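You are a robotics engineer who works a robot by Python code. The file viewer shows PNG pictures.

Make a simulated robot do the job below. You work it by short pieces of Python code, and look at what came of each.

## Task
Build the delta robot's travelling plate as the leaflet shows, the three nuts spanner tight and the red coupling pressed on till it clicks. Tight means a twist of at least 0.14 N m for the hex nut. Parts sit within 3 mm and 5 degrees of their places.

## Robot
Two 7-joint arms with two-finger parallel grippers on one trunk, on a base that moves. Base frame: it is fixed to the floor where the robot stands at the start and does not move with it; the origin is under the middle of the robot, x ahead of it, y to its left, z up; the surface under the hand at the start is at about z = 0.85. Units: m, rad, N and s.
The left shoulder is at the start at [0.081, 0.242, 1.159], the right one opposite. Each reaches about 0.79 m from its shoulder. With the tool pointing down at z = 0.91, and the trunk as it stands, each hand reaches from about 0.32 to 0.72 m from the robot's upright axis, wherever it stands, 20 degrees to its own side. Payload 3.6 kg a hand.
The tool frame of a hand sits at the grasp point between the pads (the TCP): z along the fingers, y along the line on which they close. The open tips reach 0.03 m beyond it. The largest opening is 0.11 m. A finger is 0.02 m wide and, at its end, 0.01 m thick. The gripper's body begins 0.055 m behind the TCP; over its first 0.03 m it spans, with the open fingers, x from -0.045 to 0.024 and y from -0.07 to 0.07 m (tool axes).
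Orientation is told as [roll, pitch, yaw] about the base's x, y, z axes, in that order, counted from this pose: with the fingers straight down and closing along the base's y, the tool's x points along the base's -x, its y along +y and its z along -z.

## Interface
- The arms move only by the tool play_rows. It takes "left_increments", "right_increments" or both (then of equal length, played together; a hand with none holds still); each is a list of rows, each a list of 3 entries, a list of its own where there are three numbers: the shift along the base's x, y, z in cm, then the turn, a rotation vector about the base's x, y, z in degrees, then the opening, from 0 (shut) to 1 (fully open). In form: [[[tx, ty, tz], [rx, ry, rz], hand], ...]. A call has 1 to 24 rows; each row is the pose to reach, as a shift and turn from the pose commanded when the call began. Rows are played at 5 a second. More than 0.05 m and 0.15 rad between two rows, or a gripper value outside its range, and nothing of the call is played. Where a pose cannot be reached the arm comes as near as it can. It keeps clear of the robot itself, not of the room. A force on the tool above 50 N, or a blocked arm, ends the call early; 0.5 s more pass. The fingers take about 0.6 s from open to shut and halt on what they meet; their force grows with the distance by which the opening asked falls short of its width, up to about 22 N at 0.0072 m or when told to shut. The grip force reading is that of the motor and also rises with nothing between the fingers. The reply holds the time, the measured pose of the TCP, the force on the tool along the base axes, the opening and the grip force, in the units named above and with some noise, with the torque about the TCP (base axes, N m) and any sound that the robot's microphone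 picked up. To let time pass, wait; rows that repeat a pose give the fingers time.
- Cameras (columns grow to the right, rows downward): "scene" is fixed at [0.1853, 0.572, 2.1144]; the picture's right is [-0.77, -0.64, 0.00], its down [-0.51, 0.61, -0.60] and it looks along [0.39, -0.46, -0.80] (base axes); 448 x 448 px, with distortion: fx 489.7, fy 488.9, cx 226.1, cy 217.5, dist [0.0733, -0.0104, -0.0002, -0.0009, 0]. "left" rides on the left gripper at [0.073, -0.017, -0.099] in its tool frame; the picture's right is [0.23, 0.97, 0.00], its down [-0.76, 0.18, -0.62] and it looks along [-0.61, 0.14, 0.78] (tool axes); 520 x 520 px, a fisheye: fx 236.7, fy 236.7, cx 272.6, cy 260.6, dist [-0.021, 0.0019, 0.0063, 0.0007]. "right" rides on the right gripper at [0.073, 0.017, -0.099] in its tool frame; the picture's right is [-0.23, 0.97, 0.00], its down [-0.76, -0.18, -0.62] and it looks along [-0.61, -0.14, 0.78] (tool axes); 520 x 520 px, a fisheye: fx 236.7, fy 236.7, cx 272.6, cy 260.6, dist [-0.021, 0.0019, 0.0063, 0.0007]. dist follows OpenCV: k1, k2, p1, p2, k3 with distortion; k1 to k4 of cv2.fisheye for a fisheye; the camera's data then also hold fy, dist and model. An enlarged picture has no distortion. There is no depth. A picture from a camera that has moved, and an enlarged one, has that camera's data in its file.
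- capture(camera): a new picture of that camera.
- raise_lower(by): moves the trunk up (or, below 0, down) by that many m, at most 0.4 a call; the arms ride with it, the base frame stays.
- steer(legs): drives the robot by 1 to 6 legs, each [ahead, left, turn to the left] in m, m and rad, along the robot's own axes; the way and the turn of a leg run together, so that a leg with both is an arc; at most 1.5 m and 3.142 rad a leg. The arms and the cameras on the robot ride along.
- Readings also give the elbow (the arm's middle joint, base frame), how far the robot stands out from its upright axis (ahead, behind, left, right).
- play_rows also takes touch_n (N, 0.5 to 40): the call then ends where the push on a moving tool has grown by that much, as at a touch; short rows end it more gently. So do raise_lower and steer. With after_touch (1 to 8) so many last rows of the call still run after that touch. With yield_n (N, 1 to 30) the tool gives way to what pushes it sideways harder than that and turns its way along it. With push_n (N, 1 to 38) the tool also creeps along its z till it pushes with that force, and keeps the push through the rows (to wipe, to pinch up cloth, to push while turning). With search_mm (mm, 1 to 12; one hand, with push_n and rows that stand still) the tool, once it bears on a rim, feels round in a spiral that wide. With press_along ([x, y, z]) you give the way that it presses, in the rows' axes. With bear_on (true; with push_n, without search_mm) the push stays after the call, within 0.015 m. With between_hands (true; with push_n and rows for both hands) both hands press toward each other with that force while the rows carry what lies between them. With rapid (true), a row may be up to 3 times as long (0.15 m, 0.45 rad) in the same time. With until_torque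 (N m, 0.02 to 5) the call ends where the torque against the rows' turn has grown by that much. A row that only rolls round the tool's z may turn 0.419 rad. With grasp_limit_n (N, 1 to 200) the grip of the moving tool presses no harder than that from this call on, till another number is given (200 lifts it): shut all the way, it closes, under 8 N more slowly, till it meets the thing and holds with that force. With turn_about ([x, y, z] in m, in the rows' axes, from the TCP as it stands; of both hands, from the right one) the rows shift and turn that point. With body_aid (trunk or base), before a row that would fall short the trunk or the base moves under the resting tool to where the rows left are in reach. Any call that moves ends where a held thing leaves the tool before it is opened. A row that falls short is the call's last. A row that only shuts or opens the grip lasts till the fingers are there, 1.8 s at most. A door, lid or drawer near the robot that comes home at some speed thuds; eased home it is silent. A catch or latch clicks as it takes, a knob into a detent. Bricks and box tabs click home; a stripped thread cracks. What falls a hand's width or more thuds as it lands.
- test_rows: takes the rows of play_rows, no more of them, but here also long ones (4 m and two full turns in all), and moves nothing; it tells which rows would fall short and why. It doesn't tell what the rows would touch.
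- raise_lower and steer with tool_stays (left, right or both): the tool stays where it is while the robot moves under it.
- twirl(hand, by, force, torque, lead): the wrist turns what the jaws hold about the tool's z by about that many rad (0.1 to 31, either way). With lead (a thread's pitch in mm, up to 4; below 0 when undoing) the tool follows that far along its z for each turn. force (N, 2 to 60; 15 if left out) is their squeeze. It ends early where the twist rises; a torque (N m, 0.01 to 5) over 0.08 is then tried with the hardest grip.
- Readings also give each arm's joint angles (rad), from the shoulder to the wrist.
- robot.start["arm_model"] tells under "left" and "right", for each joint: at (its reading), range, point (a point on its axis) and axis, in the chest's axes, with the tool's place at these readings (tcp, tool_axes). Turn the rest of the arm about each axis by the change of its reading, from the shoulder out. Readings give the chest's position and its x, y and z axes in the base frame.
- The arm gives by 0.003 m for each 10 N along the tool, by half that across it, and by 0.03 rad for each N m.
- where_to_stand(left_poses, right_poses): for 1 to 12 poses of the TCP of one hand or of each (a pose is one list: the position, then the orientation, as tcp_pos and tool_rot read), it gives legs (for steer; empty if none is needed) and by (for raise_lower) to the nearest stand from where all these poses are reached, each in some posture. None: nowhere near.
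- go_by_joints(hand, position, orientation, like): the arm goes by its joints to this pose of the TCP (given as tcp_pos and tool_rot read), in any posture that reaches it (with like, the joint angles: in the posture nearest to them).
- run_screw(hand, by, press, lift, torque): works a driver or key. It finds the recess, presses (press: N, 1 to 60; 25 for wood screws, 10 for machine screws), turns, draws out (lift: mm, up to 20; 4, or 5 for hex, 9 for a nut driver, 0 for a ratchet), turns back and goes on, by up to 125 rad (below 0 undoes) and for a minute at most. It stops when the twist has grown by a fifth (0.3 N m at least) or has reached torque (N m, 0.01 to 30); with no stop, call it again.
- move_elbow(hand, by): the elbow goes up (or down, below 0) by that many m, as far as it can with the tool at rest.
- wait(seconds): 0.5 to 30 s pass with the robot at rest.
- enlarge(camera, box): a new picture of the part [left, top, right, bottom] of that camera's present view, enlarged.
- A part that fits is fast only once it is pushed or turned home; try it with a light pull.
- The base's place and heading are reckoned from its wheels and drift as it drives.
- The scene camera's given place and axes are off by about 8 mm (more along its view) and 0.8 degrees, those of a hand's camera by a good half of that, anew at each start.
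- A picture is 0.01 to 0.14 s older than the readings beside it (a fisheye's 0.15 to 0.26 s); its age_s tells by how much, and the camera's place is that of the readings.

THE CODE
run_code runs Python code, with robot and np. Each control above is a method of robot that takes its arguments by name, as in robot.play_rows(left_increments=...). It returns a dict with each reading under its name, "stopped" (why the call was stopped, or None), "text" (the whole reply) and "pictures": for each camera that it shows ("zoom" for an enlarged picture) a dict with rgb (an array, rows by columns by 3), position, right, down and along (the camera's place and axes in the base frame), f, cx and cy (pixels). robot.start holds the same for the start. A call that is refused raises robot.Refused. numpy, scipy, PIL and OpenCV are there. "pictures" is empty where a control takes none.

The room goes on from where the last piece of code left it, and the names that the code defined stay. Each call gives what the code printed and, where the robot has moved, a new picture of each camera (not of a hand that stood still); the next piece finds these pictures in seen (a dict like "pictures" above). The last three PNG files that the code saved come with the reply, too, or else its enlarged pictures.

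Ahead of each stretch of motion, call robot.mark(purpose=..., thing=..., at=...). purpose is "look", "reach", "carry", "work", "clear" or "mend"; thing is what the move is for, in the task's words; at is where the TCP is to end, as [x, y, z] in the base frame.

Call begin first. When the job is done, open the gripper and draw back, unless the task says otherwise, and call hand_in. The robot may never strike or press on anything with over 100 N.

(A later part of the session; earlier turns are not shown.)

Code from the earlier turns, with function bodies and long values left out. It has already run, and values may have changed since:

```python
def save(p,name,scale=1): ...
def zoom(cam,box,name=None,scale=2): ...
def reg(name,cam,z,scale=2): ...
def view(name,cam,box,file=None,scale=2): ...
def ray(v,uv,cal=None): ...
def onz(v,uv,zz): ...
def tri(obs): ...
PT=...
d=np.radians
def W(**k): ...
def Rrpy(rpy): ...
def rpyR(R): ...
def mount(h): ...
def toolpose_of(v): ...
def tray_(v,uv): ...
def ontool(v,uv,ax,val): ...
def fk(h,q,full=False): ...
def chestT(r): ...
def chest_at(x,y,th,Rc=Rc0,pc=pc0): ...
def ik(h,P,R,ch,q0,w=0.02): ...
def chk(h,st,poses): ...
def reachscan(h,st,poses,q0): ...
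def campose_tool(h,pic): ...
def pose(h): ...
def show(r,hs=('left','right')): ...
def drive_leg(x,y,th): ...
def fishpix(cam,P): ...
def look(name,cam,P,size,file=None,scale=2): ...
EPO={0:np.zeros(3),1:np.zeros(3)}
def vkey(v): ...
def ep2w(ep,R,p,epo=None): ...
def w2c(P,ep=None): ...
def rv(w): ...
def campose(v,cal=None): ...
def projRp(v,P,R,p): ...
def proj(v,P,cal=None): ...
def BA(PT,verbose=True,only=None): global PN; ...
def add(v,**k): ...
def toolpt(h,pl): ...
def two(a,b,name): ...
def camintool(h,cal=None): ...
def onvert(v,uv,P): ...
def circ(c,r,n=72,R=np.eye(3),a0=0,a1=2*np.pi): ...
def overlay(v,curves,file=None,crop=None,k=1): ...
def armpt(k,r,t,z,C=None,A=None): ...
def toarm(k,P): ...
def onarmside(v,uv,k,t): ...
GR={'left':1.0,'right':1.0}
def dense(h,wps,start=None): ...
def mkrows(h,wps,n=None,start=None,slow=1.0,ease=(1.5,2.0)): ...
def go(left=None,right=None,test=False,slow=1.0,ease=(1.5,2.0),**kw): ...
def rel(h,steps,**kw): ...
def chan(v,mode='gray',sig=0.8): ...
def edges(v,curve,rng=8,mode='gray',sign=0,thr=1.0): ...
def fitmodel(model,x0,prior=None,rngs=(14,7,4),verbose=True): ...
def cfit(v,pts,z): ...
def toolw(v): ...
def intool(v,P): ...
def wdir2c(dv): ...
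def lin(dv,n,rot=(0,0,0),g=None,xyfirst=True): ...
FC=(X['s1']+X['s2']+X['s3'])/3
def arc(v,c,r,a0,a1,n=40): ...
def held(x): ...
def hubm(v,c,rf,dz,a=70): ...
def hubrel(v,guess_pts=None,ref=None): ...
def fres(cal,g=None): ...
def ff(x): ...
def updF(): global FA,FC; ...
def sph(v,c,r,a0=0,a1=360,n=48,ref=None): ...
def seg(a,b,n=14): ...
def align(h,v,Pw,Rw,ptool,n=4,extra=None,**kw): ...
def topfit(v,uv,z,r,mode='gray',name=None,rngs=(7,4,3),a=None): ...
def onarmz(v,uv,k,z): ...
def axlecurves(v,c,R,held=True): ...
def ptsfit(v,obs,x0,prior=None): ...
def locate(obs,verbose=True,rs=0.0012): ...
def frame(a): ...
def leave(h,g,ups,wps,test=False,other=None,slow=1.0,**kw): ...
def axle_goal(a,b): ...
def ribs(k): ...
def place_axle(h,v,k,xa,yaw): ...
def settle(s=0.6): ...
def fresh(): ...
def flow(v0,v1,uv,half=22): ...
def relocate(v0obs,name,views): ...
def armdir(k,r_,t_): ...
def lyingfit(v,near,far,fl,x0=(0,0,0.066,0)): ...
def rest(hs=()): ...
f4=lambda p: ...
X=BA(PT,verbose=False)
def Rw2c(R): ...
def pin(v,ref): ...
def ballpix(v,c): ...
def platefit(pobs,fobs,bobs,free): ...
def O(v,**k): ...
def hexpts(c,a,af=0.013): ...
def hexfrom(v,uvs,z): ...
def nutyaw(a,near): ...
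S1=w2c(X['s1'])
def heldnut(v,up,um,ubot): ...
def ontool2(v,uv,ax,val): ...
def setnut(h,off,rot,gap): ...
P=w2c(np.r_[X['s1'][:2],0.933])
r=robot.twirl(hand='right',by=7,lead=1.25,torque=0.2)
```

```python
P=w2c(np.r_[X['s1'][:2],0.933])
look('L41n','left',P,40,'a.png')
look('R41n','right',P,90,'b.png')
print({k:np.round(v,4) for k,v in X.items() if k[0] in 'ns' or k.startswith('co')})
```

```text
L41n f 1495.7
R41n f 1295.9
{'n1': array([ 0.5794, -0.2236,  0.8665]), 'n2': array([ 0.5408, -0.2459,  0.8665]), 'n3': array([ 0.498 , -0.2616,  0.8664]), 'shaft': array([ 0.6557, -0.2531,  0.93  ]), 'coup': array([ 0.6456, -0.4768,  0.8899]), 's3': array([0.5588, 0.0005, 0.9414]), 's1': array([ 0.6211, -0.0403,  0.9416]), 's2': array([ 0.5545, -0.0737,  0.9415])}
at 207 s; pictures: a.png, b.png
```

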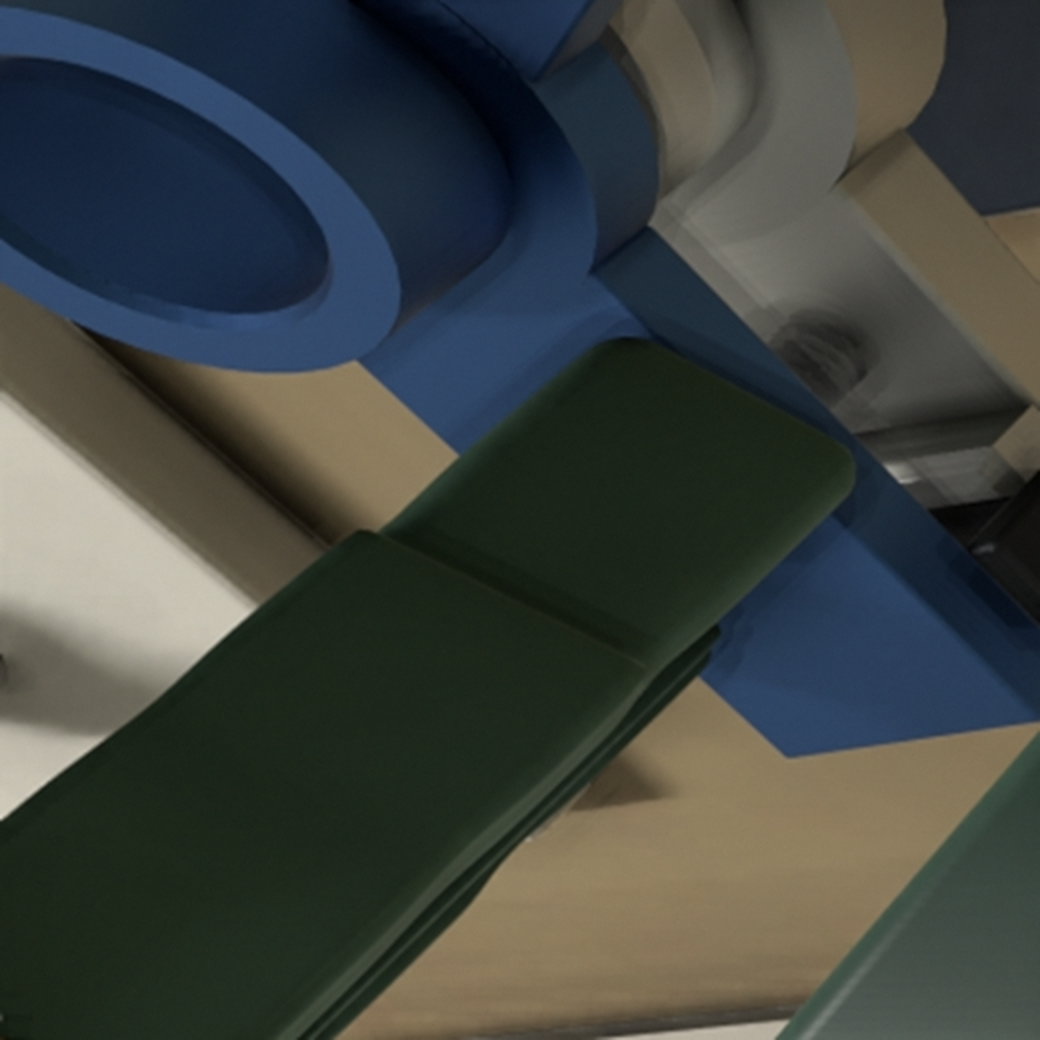

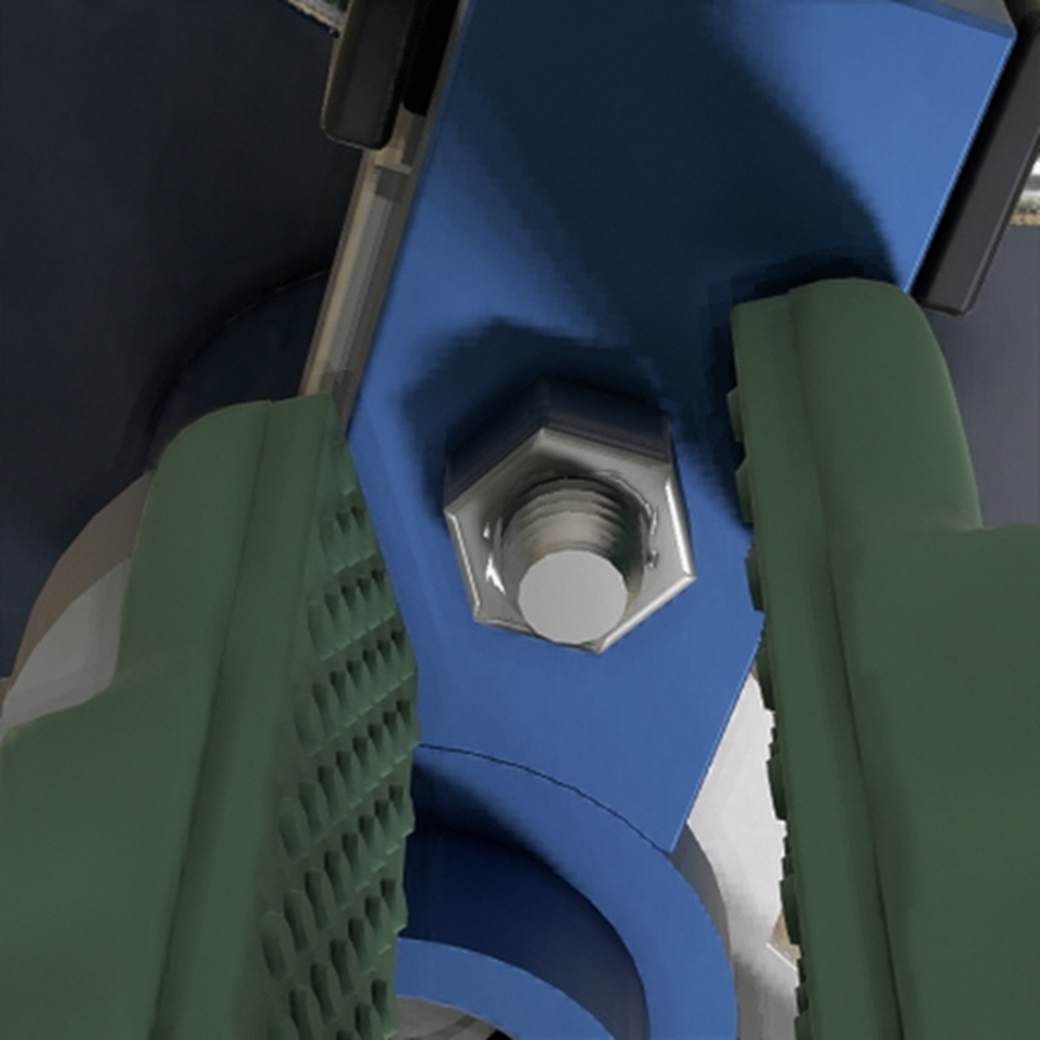

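```python
v='R41n'
ut=topfit(v,(572,596),0.9415,0.003); locate([(v,X['s1'],ut)])
cs=[(543,428),(672,461),(695,578),(599,654),(478,621),(445,507)]
for z_ in (0.9345,0.935,0.9355,0.936,0.937):
    c,a,af=hexfrom(v,cs,z_); print(z_,np.round(c-X['s1'],4),a,af)
v='R40n'
ut=topfit(v,(516,591),0.9415,0.003); locate([(v,X['s1'],ut)])
cs=[(488,428),(613,461),(642,574),(544,651),(422,620),(391,506)]
for z_ in (0.9345,0.935,0.9355,0.936,0.937):
    c,a,af=hexfrom(v,cs,z_); print(z_,np.round(c-X['s1'],4),a,af)
Pn=w2c(X['n2']); print(Pn, np.degrees(EPO[3][2]))
leave('right',GR['right'],[0.008,0.024],[([0.615,-0.075,1.0],[0,0,-142],0.2),([Pn[0]+0.012,Pn[1]+0.04,0.975],[0,0,-112],0.22),([Pn[0],Pn[1],0.918],[0,0,-106.8],0.22)],test=True)
```

```text
fit [ 0.6207 -0.0427  0.003 ] n [36] med res 0.25
PN [ 0.   2.3 -0.4] [ 0. -0. -0.] res [-0. -0.]
0.9345 [-0.0007 -0.0003 -0.0071] 56.40565621841649 0.013092935691290969
0.935 [-0.0004 -0.0002 -0.0066] 56.405656218416624 0.013042340512556677
0.9355 [-0.0002 -0.0001 -0.0061] 56.405656218416354 0.012991745333708147
0.936 [ 0.0001 -0.0001 -0.0056] 56.40565621841634 0.012941150154871265
0.937 [ 0.0007  0.0001 -0.0046] 56.40565621841646 0.012839959797343523
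fit [ 0.6217 -0.0403  0.003 ] n [35] med res 0.5
PN [-0.5  0.1 -0.2] [0. 0. 0.] res [ 0. -0.]
0.9345 [ 0.0009  0.0007 -0.0071] 18.80725620570705 0.013094397516120524
0.935 [ 0.0007  0.0005 -0.0066] 18.807256205706818 0.013043242912853267
0.9355 [ 0.0004  0.0004 -0.0061] 18.807256205707418 0.012992088309614135
0.936 [ 0.0002  0.0002 -0.0056] 18.807256205707098 0.012940933706441494
0.937 [-0.0003 -0.0002 -0.0046] 18.80725620570694 0.012838624499959901
[ 0.5485 -0.2412  0.8665] -0.5126520603888424
11 every row is in reach
at 207 s; pictures: scene
```

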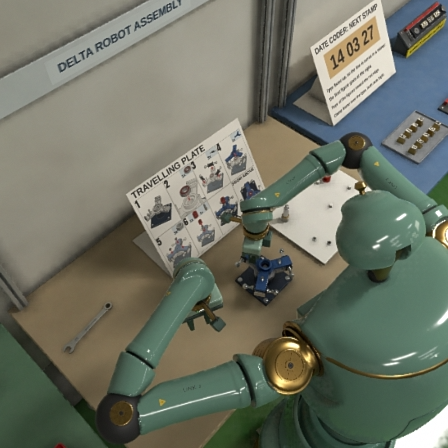

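```python
robot.mark(purpose='reach',thing='hex nut 2',at=[float(Pn[0]),float(Pn[1]),0.892])
leave('right',GR['right'],[0.008,0.024],[([0.615,-0.075,1.0],[0,0,-142],0.2),([Pn[0]+0.012,Pn[1]+0.04,0.975],[0,0,-112],0.22),([Pn[0],Pn[1],0.918],[0,0,-106.8],0.22)])
rest(('right',))
look('R42n','right',Pn,90,'a.png')
look('L42n','left',w2c(np.r_[X['s1'][:2],0.933]),30,'b.png')
```

```text
t 210.2 stopped: None
right [0.5491, -0.24, 0.9182] [   0.      0.4  -106.86] F [0.5, 0.2, 0.3] T [0.0, 0.01, 0.0] gap 0.0233 0.0 q [2.026, 0.738, -2.082, 2.185, -1.976, 1.405, -0.541]
  > right joints allow a turn about the tool's z of: [4.189, -2.443]
t 210.7 stopped: None
right [0.5492, -0.24, 0.9182] [   0.      0.4  -106.86] F [1.1, -0.2, 0.7] T [0.03, -0.02, 0.02] gap 0.0233 0.0 q [2.028, 0.738, -2.082, 2.185, -1.976, 1.405, -0.541]
R42n f 1269.6
L42n f 1939.8
at 211 s; pictures: scene, right, a.png, b.png
```

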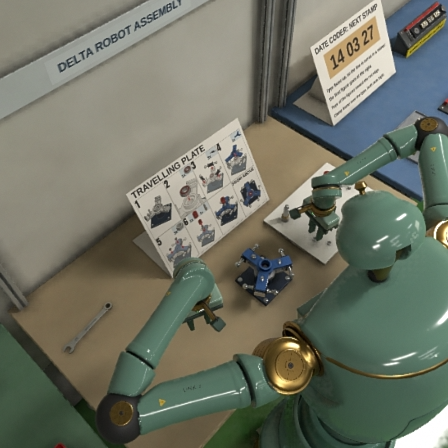

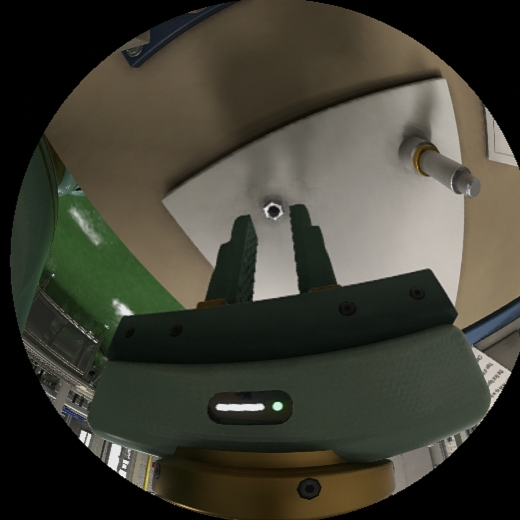

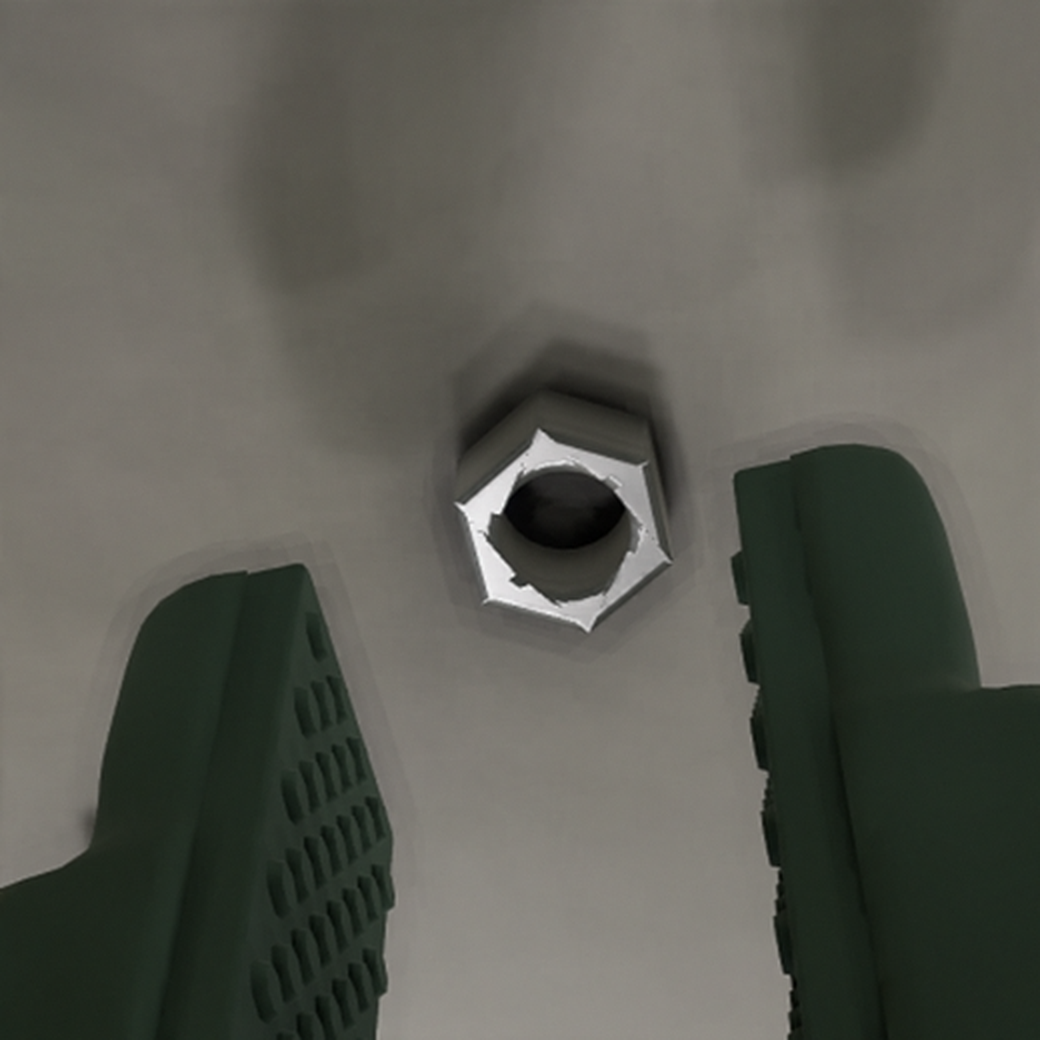

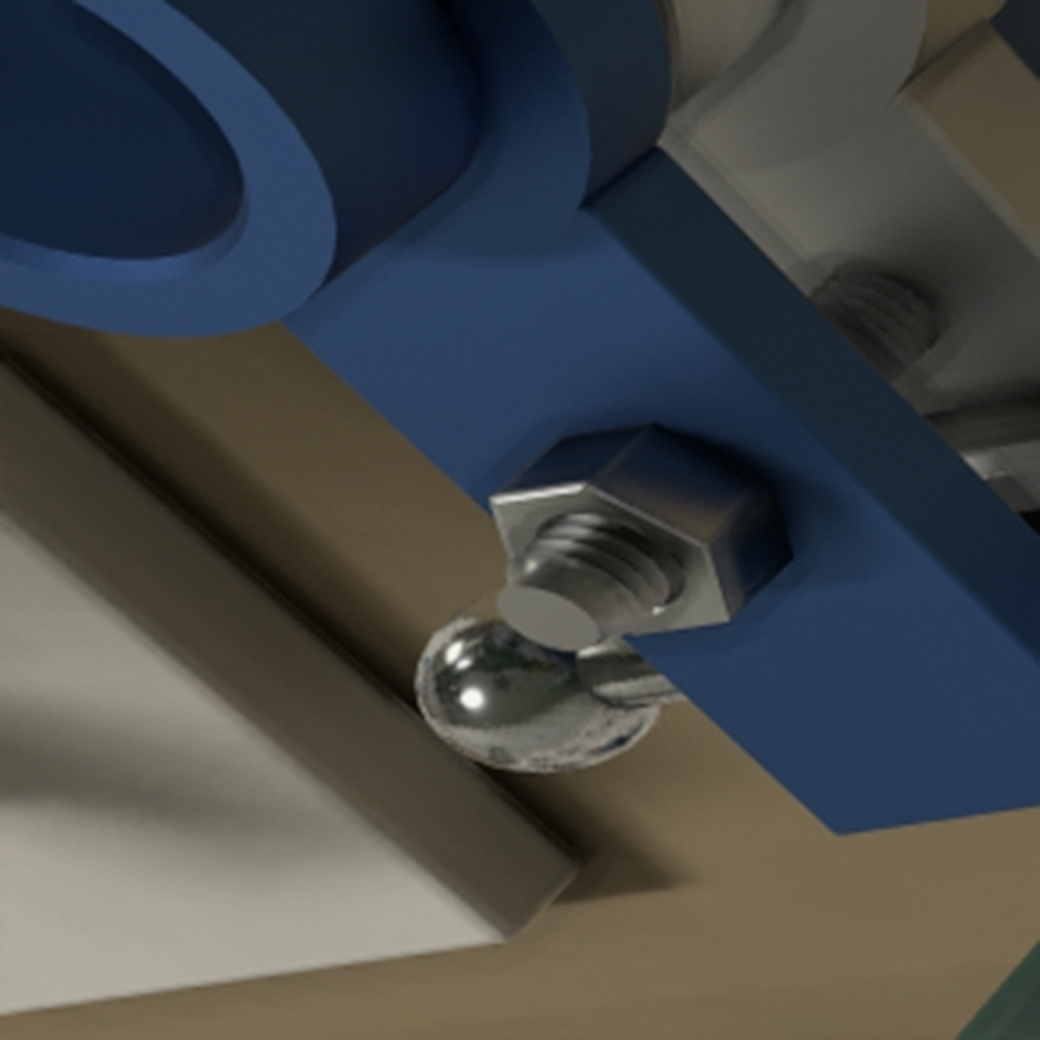

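```python
v='R42n'; cs=[(540,428),(648,463),(672,562),(589,632),(483,602),(455,503)]
c,a,af=hexfrom(v,cs,0.8665); print(c,a,af, X['n2'])
# scale check of height
k=0.013/af; cam=ray(v,cs[0])[0]; zt=cam[2]+(0.8665-cam[2])*k; print('z by size',zt)
y=nutyaw(a,-107); print(y)
c2,_,_=hexfrom(v,cs,(0.8665+zt)/2)
dv,rot=align('right',v,c2,Rrpy(d([0,0,y])),[0,0,0.0258])
look('R42s','right',w2c([0.6557,-0.2533,0.895]),130,'c.png')
```

```text
[ 0.5425 -0.2475  0.8665] 42.510000077584884 0.01292510267491968 [ 0.5408 -0.2459  0.8665]
z by size 0.8656094580236502
-107.48999992241511
shift [-0.0004 -0.0021 -0.0261] turn [-0.3202  0.1964 -0.0695]
R42s f 258.1
at 211 s; pictures: c.png
```

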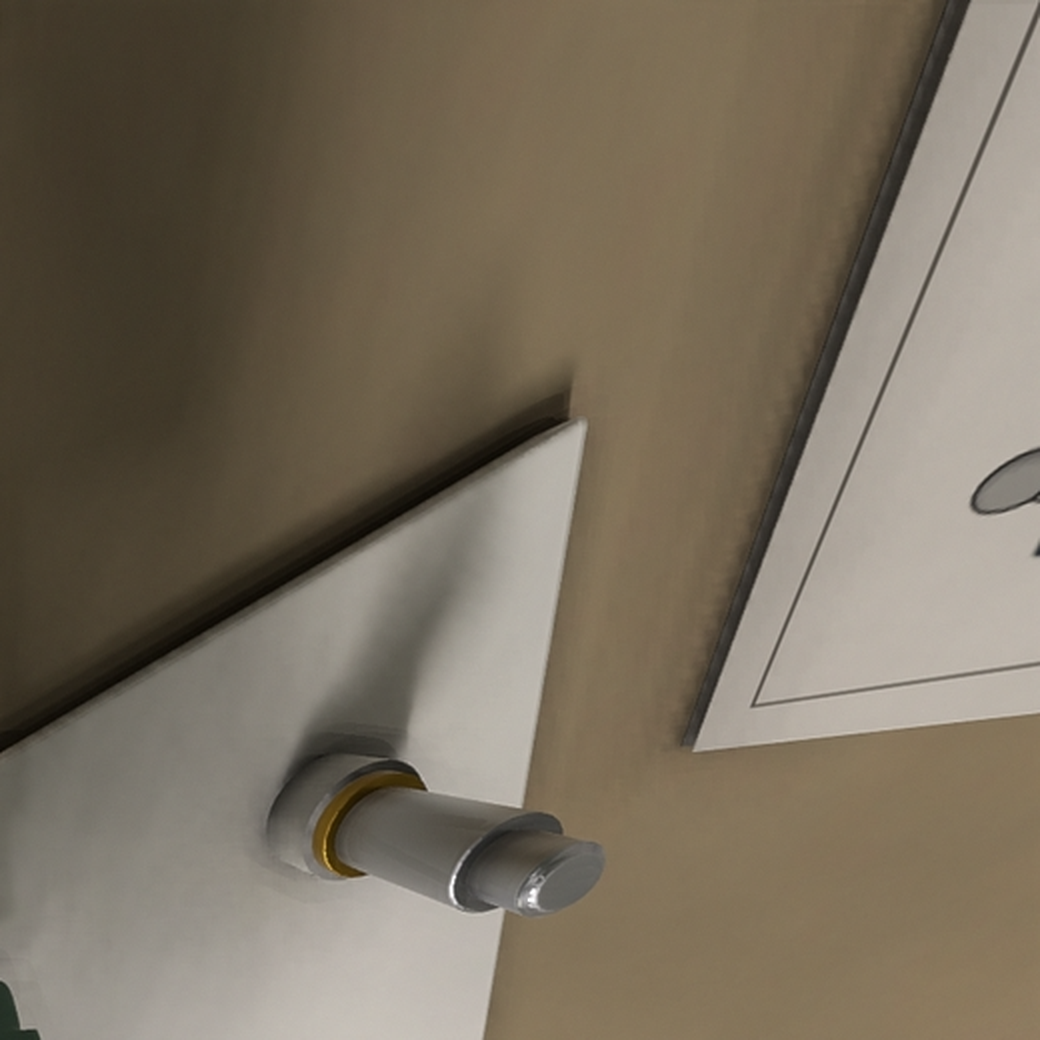

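```python
r=rel('right',lin(dv,4,rot)+[(dv,rot,None),(dv,rot,0.0)])
Rs,ps=pose('right')
look('R43n','right',ps+[0,0,-0.027],70,'a.png')
```

```text
t 212.2 stopped: None
right [0.5485, -0.2433, 0.8923] [  -0.34   -0.17 -107.49] F [0.3, -1.0, 1.9] T [-0.01, 0.02, -0.02] gap 0.0124 21.8 q [1.969, 0.728, -2.107, 2.161, -2.026, 1.37, -0.51]
  > right joints allow a turn about the tool's z of: [4.189, -2.618]
R43n f 1695.2
at 212 s; pictures: scene, right, a.png
```

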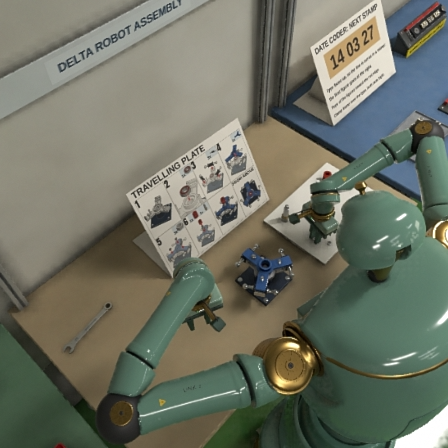

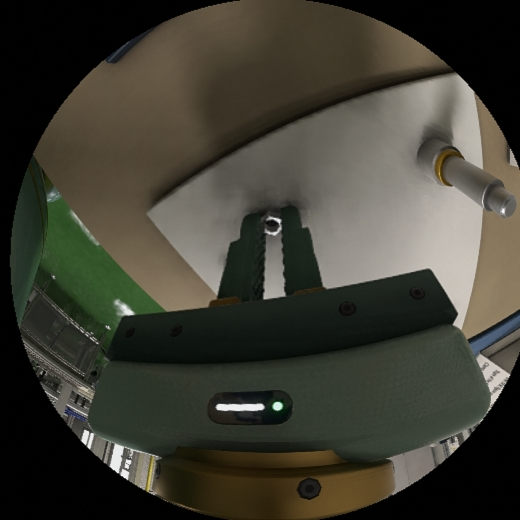

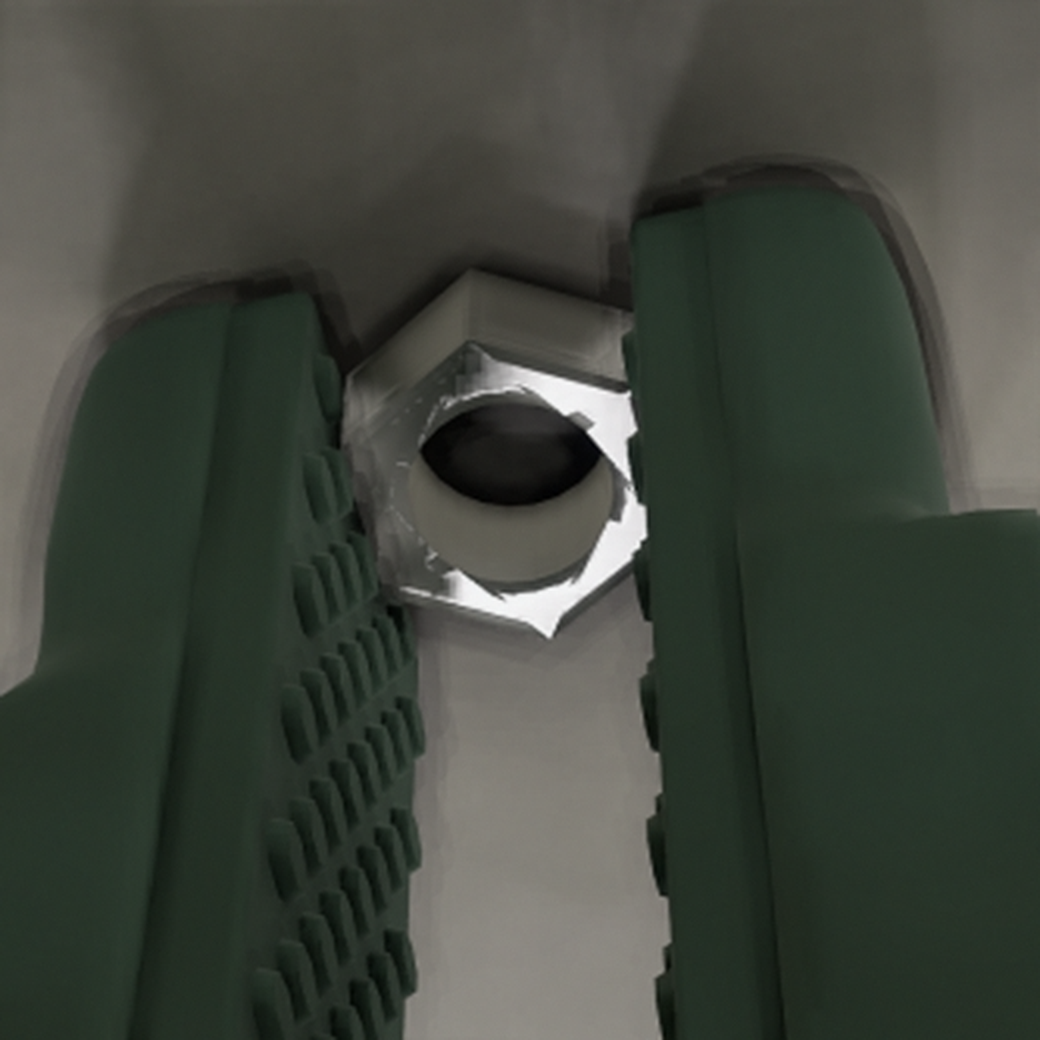

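```python
print(heldnut('R43n',(472,340),(550,639),(470,268)))
Ps=w2c(X['s3']); print(Ps)
robot.mark(purpose='carry',thing='hex nut 2',at=[float(Ps[0]),float(Ps[1]),0.967])
leave('right',0.0,[0.006,0.022],[([0.549,-0.225,0.975],[0,0,-104],None),([0.553,-0.15,1.003],[0,0,-98],None),([Ps[0],Ps[1]-0.03,1.003],[0,0,-91],None),([Ps[0],Ps[1],0.992],[0,0,-89.5],None)])
rest(('right',))
Rs,ps=pose('right')
look('R44n','right',ps+[0,0,-0.035],70,'a.png')
look('R44f','right',w2c(np.r_[FC[:2],0.94]),170,'b.png')
look('L44n','left',w2c(np.r_[X['s3'][:2],0.95]),50,'c.png')
```

```text
corners [ 0.008  -0.0002  0.0258] [-0.0071 -0.0002  0.0258] across 0.015103711016442646 bottom [ 0.0081 -0.0003  0.0323]
[ 0.0005 -0.0002  0.0258]
[0.5643 0.0053 0.9414]
t 214.9 stopped: None
right [0.5649, 0.0058, 0.9918] [  0.4   -0.06 -89.27] F [-0.9, 0.9, -0.1] T [-0.04, -0.03, 0.02] gap 0.0123 21.7 q [2.079, -0.007, -1.782, 1.841, -1.747, 1.531, -0.515]
  > right joints allow a turn about the tool's z of: [4.014, -2.443]
t 215.4 stopped: None
right [0.565, 0.0058, 0.9918] [  0.4   -0.11 -89.32] F [0.7, 0.8, 0.1] T [0.02, 0.02, -0.05] gap 0.0123 22.1 q [2.077, -0.007, -1.782, 1.841, -1.749, 1.531, -0.513]
R44n f 1680.0
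R44f f 619.8
L44n f 995.6
at 215 s; pictures: scene, right, a.png, b.png, c.png
```

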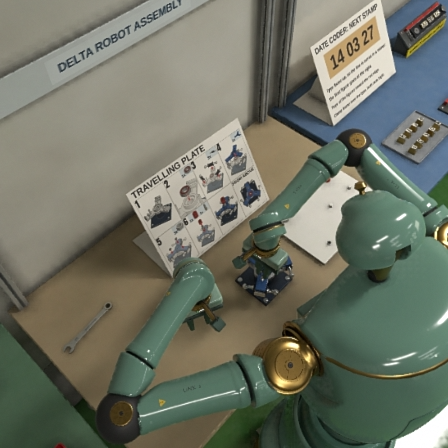

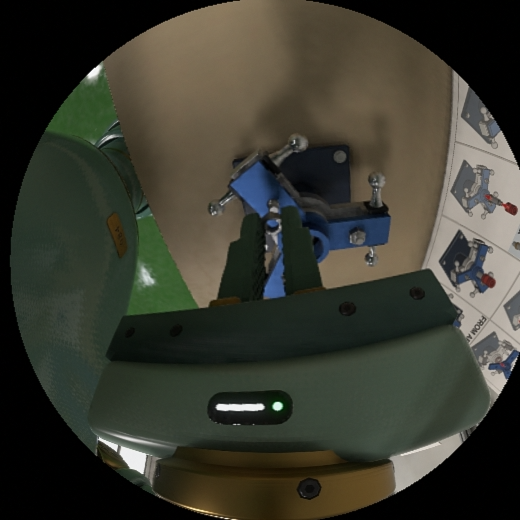

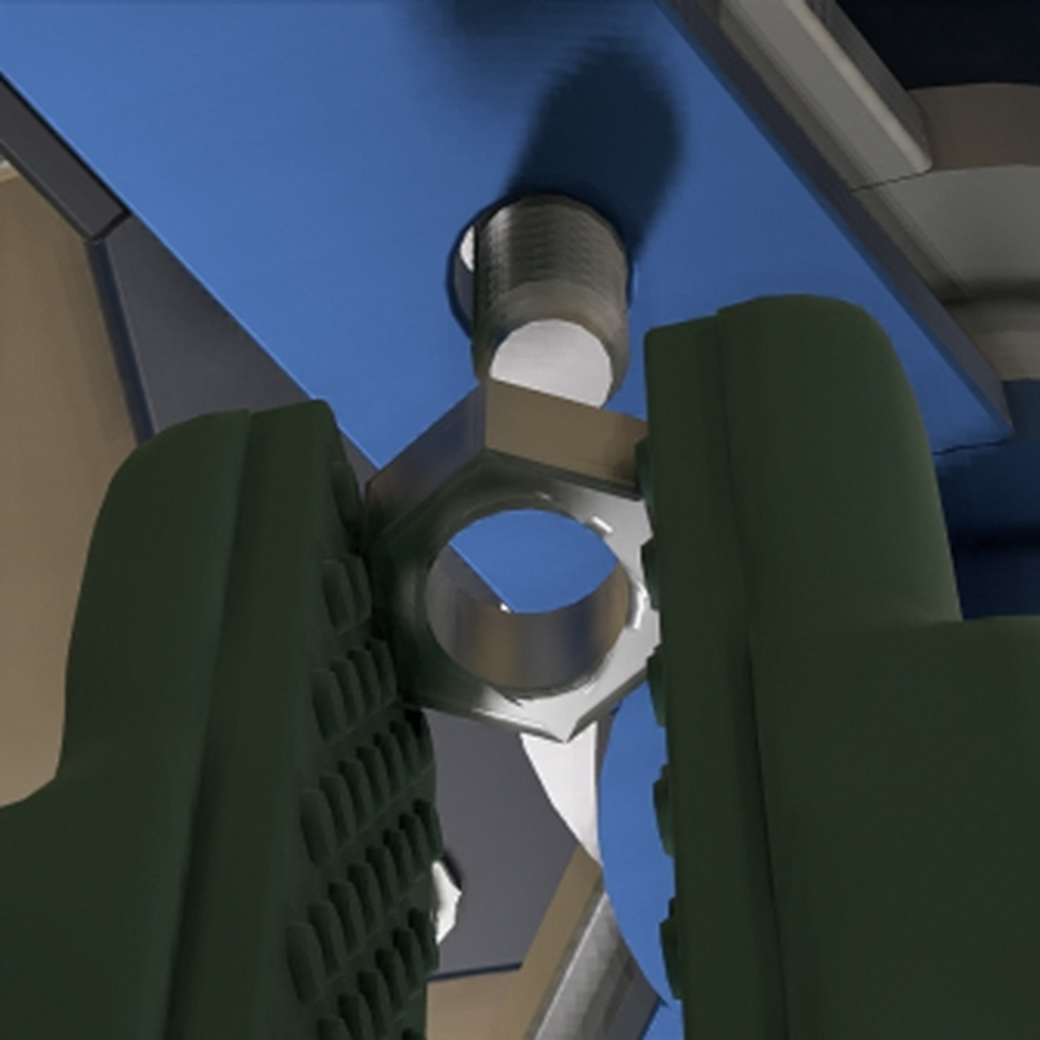

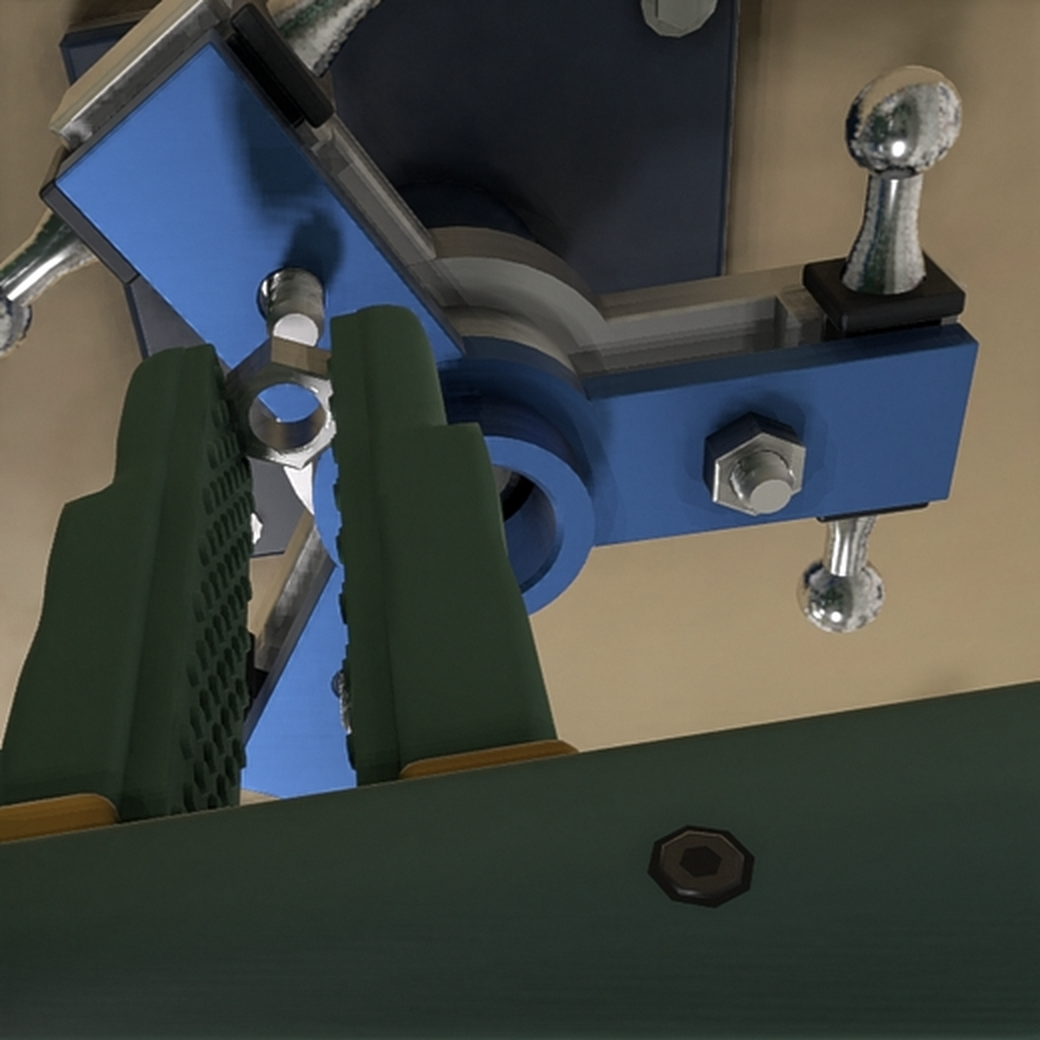

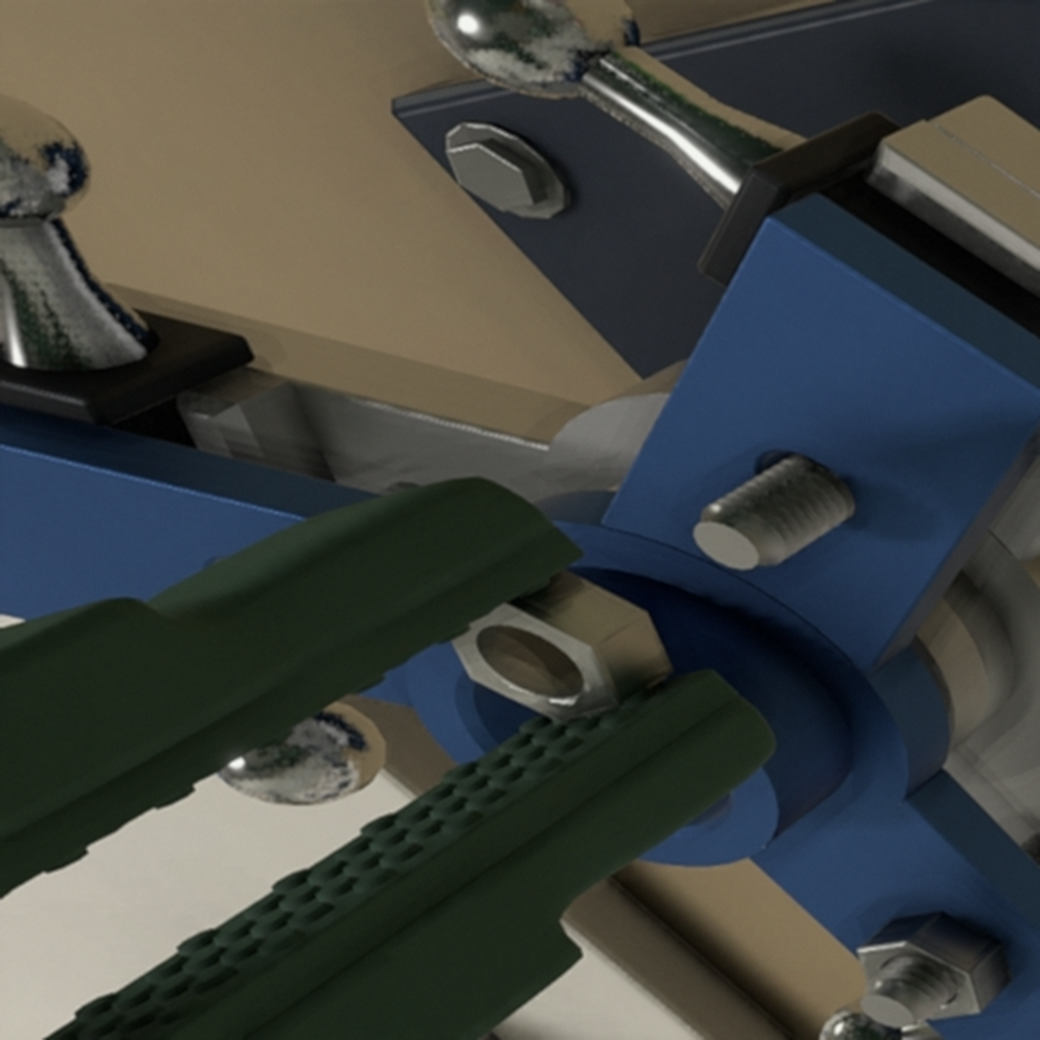

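```python
u3=topfit('R44n',(551,370),0.9415,0.003)
u1=topfit('R44f',(770,495),0.9415,0.003)
print(u3,u1,PT['b4'][-1] if 'b4' in PT else None, [ (k,np.round(X[k],4)) for k in X if k[0]=='b'])
print(proj('R44f',X['b4']))
locate([('R44n',X['s3'],u3),('R44f',X['s1'],u1)])
pn=heldnut('R44n',(487,450),(565,742),(486,379))
N=intool('R44n',pn); off=N-X['s3']; print('nut top centre',N,'off',off)
Rt,pt=toolw('R44n'); print(np.degrees(rpyR(Rt)))
pin('L44n','L28f')
ul=topfit('L44n',(726,545),0.9415,0.003); locate([('L44n',X['s3'],ul)])
overlay('L44n',[circ(N,0.0042),circ(X['s3'],0.003)],'a.png',crop=(380,420,900,780),k=2)
overlay('R44n',[circ(N,0.0042),circ(X['s3'],0.003)],'b.png',crop=(340,180,740,780),k=2)
```

```text
fit [ 0.5586 -0.0003  0.003 ] n [24] med res 0.15
fit [ 0.6211 -0.0414  0.003 ] n [36] med res 0.21
(np.float64(550.7097064062912), np.float64(374.88480759511856)) (np.float64(770.166694679355), np.float64(496.26020393481815)) ('L26a', (479, 114)) [('bear', array([ 0.5868, -0.5   ,  0.87  ])), ('b2', array([ 0.5264, -0.0841,  0.8611])), ('b3', array([0.5321, 0.014 , 0.8615])), ('b4', array([0.63  , 0.0081, 0.8616])), ('bore', array([ 0.5782, -0.0383,  0.9191])), ('b1', array([ 0.6243, -0.0898,  0.8613])), ('bearin', array([ 0.5782, -0.0378,  0.9227]))]
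[[683.8757  -5.8894]]
PN [ 0.1  0.7 -0.4] [0.   0.   0.01] res [-0.   0.   0.  -0.1]
corners [ 0.0079 -0.0002  0.0258] [-0.007  -0.0002  0.0258] across 0.014902950090192362 bottom [ 0.008  -0.0003  0.0322]
nut top centre [ 0.0017 -0.5625  0.9624] off [-0.5571 -0.563   0.021 ]
[  0.3027  -0.098  -89.8191]
fit [0.5589 0.0003 0.003 ] n [36] med res 0.2
PN [-0.1  0.4 -0.5] [0. 0. 0.] res [ 0. -0.]
at 215 s; pictures: a.png, b.png
```

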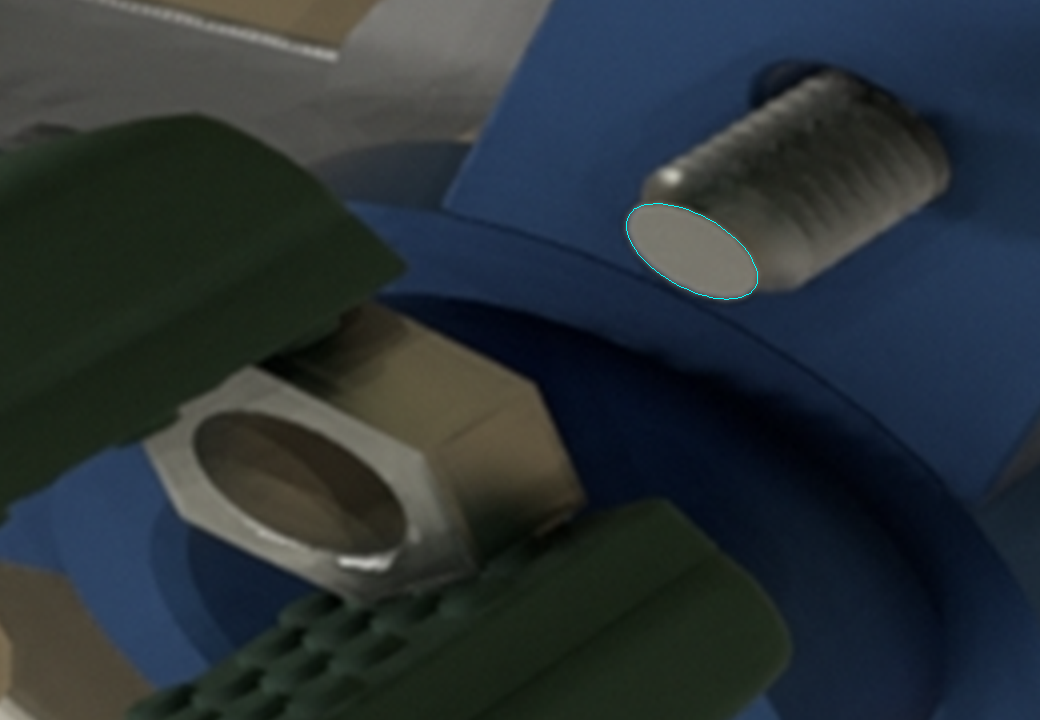

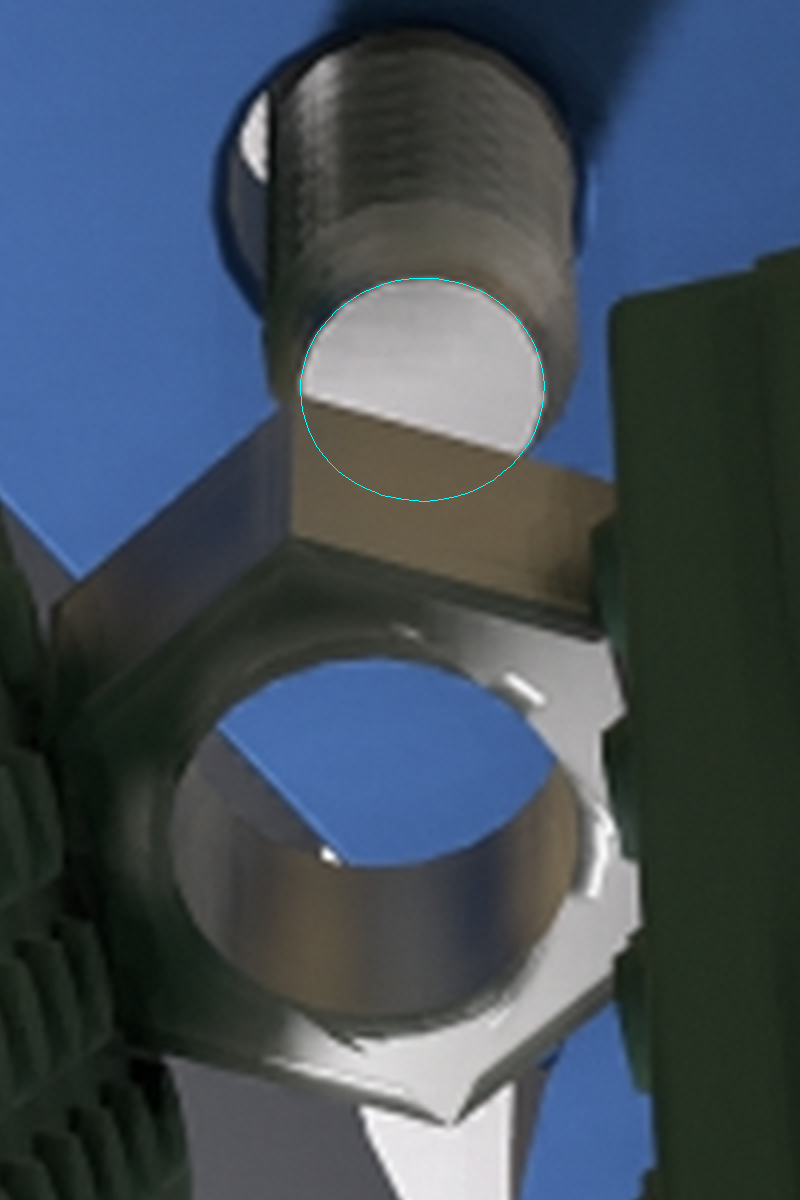

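```python
N=pt+Rt@pn; off=N-X['s3']; print('nut top centre',N,'off',off)
overlay('L44n',[circ(N,0.0042),circ(X['s3'],0.003)],'a.png',crop=(380,420,900,780),k=2)
ul2=(380+300/2,420+482/2)
print('tri',tri([('L44n',ul2),('R44n',tuple(proj('R44n',N)[0]))]))
```

```text
nut top centre [0.5578 0.002  0.9653] off [-0.001   0.0015  0.0239]
tri [0.5579 0.0023 0.9659]
at 215 s; pictures: a.png
```

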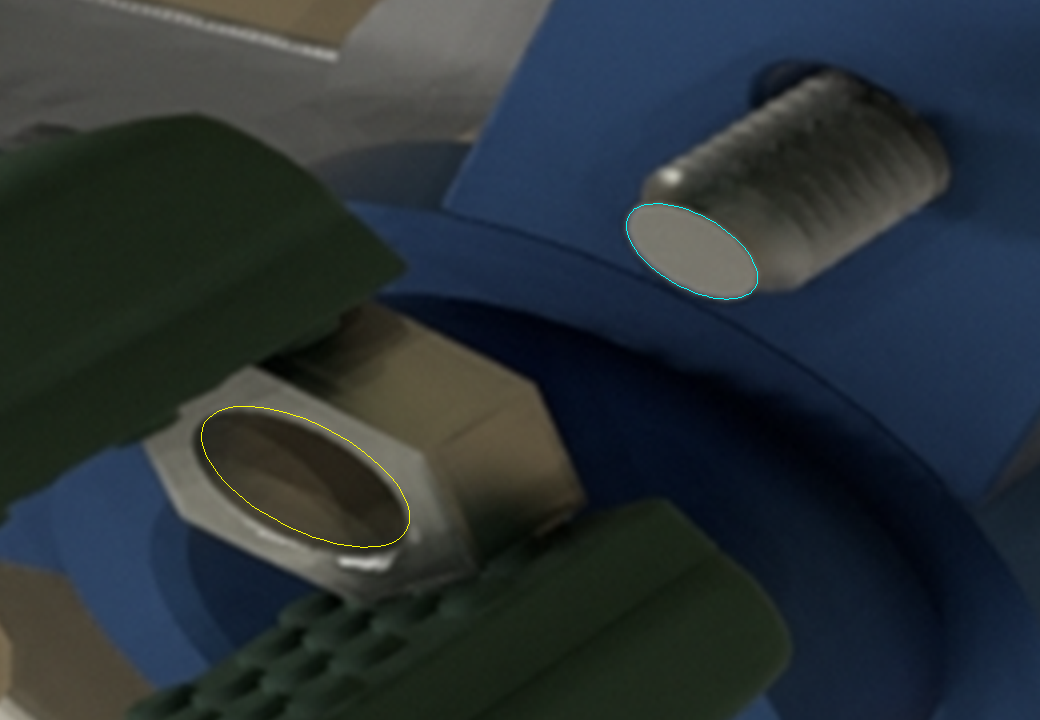

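```python
def setnut2(h,off,rot,top):
    dv=wdir2c([-off[0],-off[1],0]); gap=top-0.0065
    zs=np.r_[0.002,0.006,0.010,0.014,gap-0.0005,gap+0.002,gap+0.004,gap+0.0055,top,top+0.0007,top+0.0014,top+0.002]
    return rel(h,[([dv[0]*min(1,(i+1)/2),dv[1]*min(1,(i+1)/2),-z_],np.array(rot)*min(1,(i+1)/2),None) for i,z_ in enumerate(zs)],touch_n=3)
r=setnut2('right',[-0.001,0.0016],[-0.3,0.1,0],0.0243)
r=rest(('right',)); print(r['right_mean force'])
Rs,ps=pose('right')
look('R45n','right',ps+[0,0,-0.03],70,'a.png')
look('L45n','left',w2c(np.r_[X['s3'][:2],0.938]),35,'c.png')
```

```text
t 218.0 stopped: None
right [0.5644, 0.0033, 0.9663] [  0.23  -0.06 -89.32] F [-0.9, -1.5, 1.5] T [-0.06, 0.06, 0.0] gap 0.0123 22.3 q [2.032, -0.014, -1.824, 1.843, -1.787, 1.491, -0.487]
  > right joints allow a turn about the tool's z of: [4.014, -2.443]
t 218.5 stopped: None
right [0.5644, 0.0033, 0.9663] [  0.23  -0.06 -89.32] F [-1.5, -1.1, 1.6] T [-0.01, 0.05, 0.01] gap 0.0123 21.8 q [2.032, -0.014, -1.824, 1.843, -1.787, 1.491, -0.487]
[-0.84, -0.46, 1.26]
R45n f 1689.1
L45n f 1498.1
at 219 s; pictures: scene, right, a.png, c.png
```

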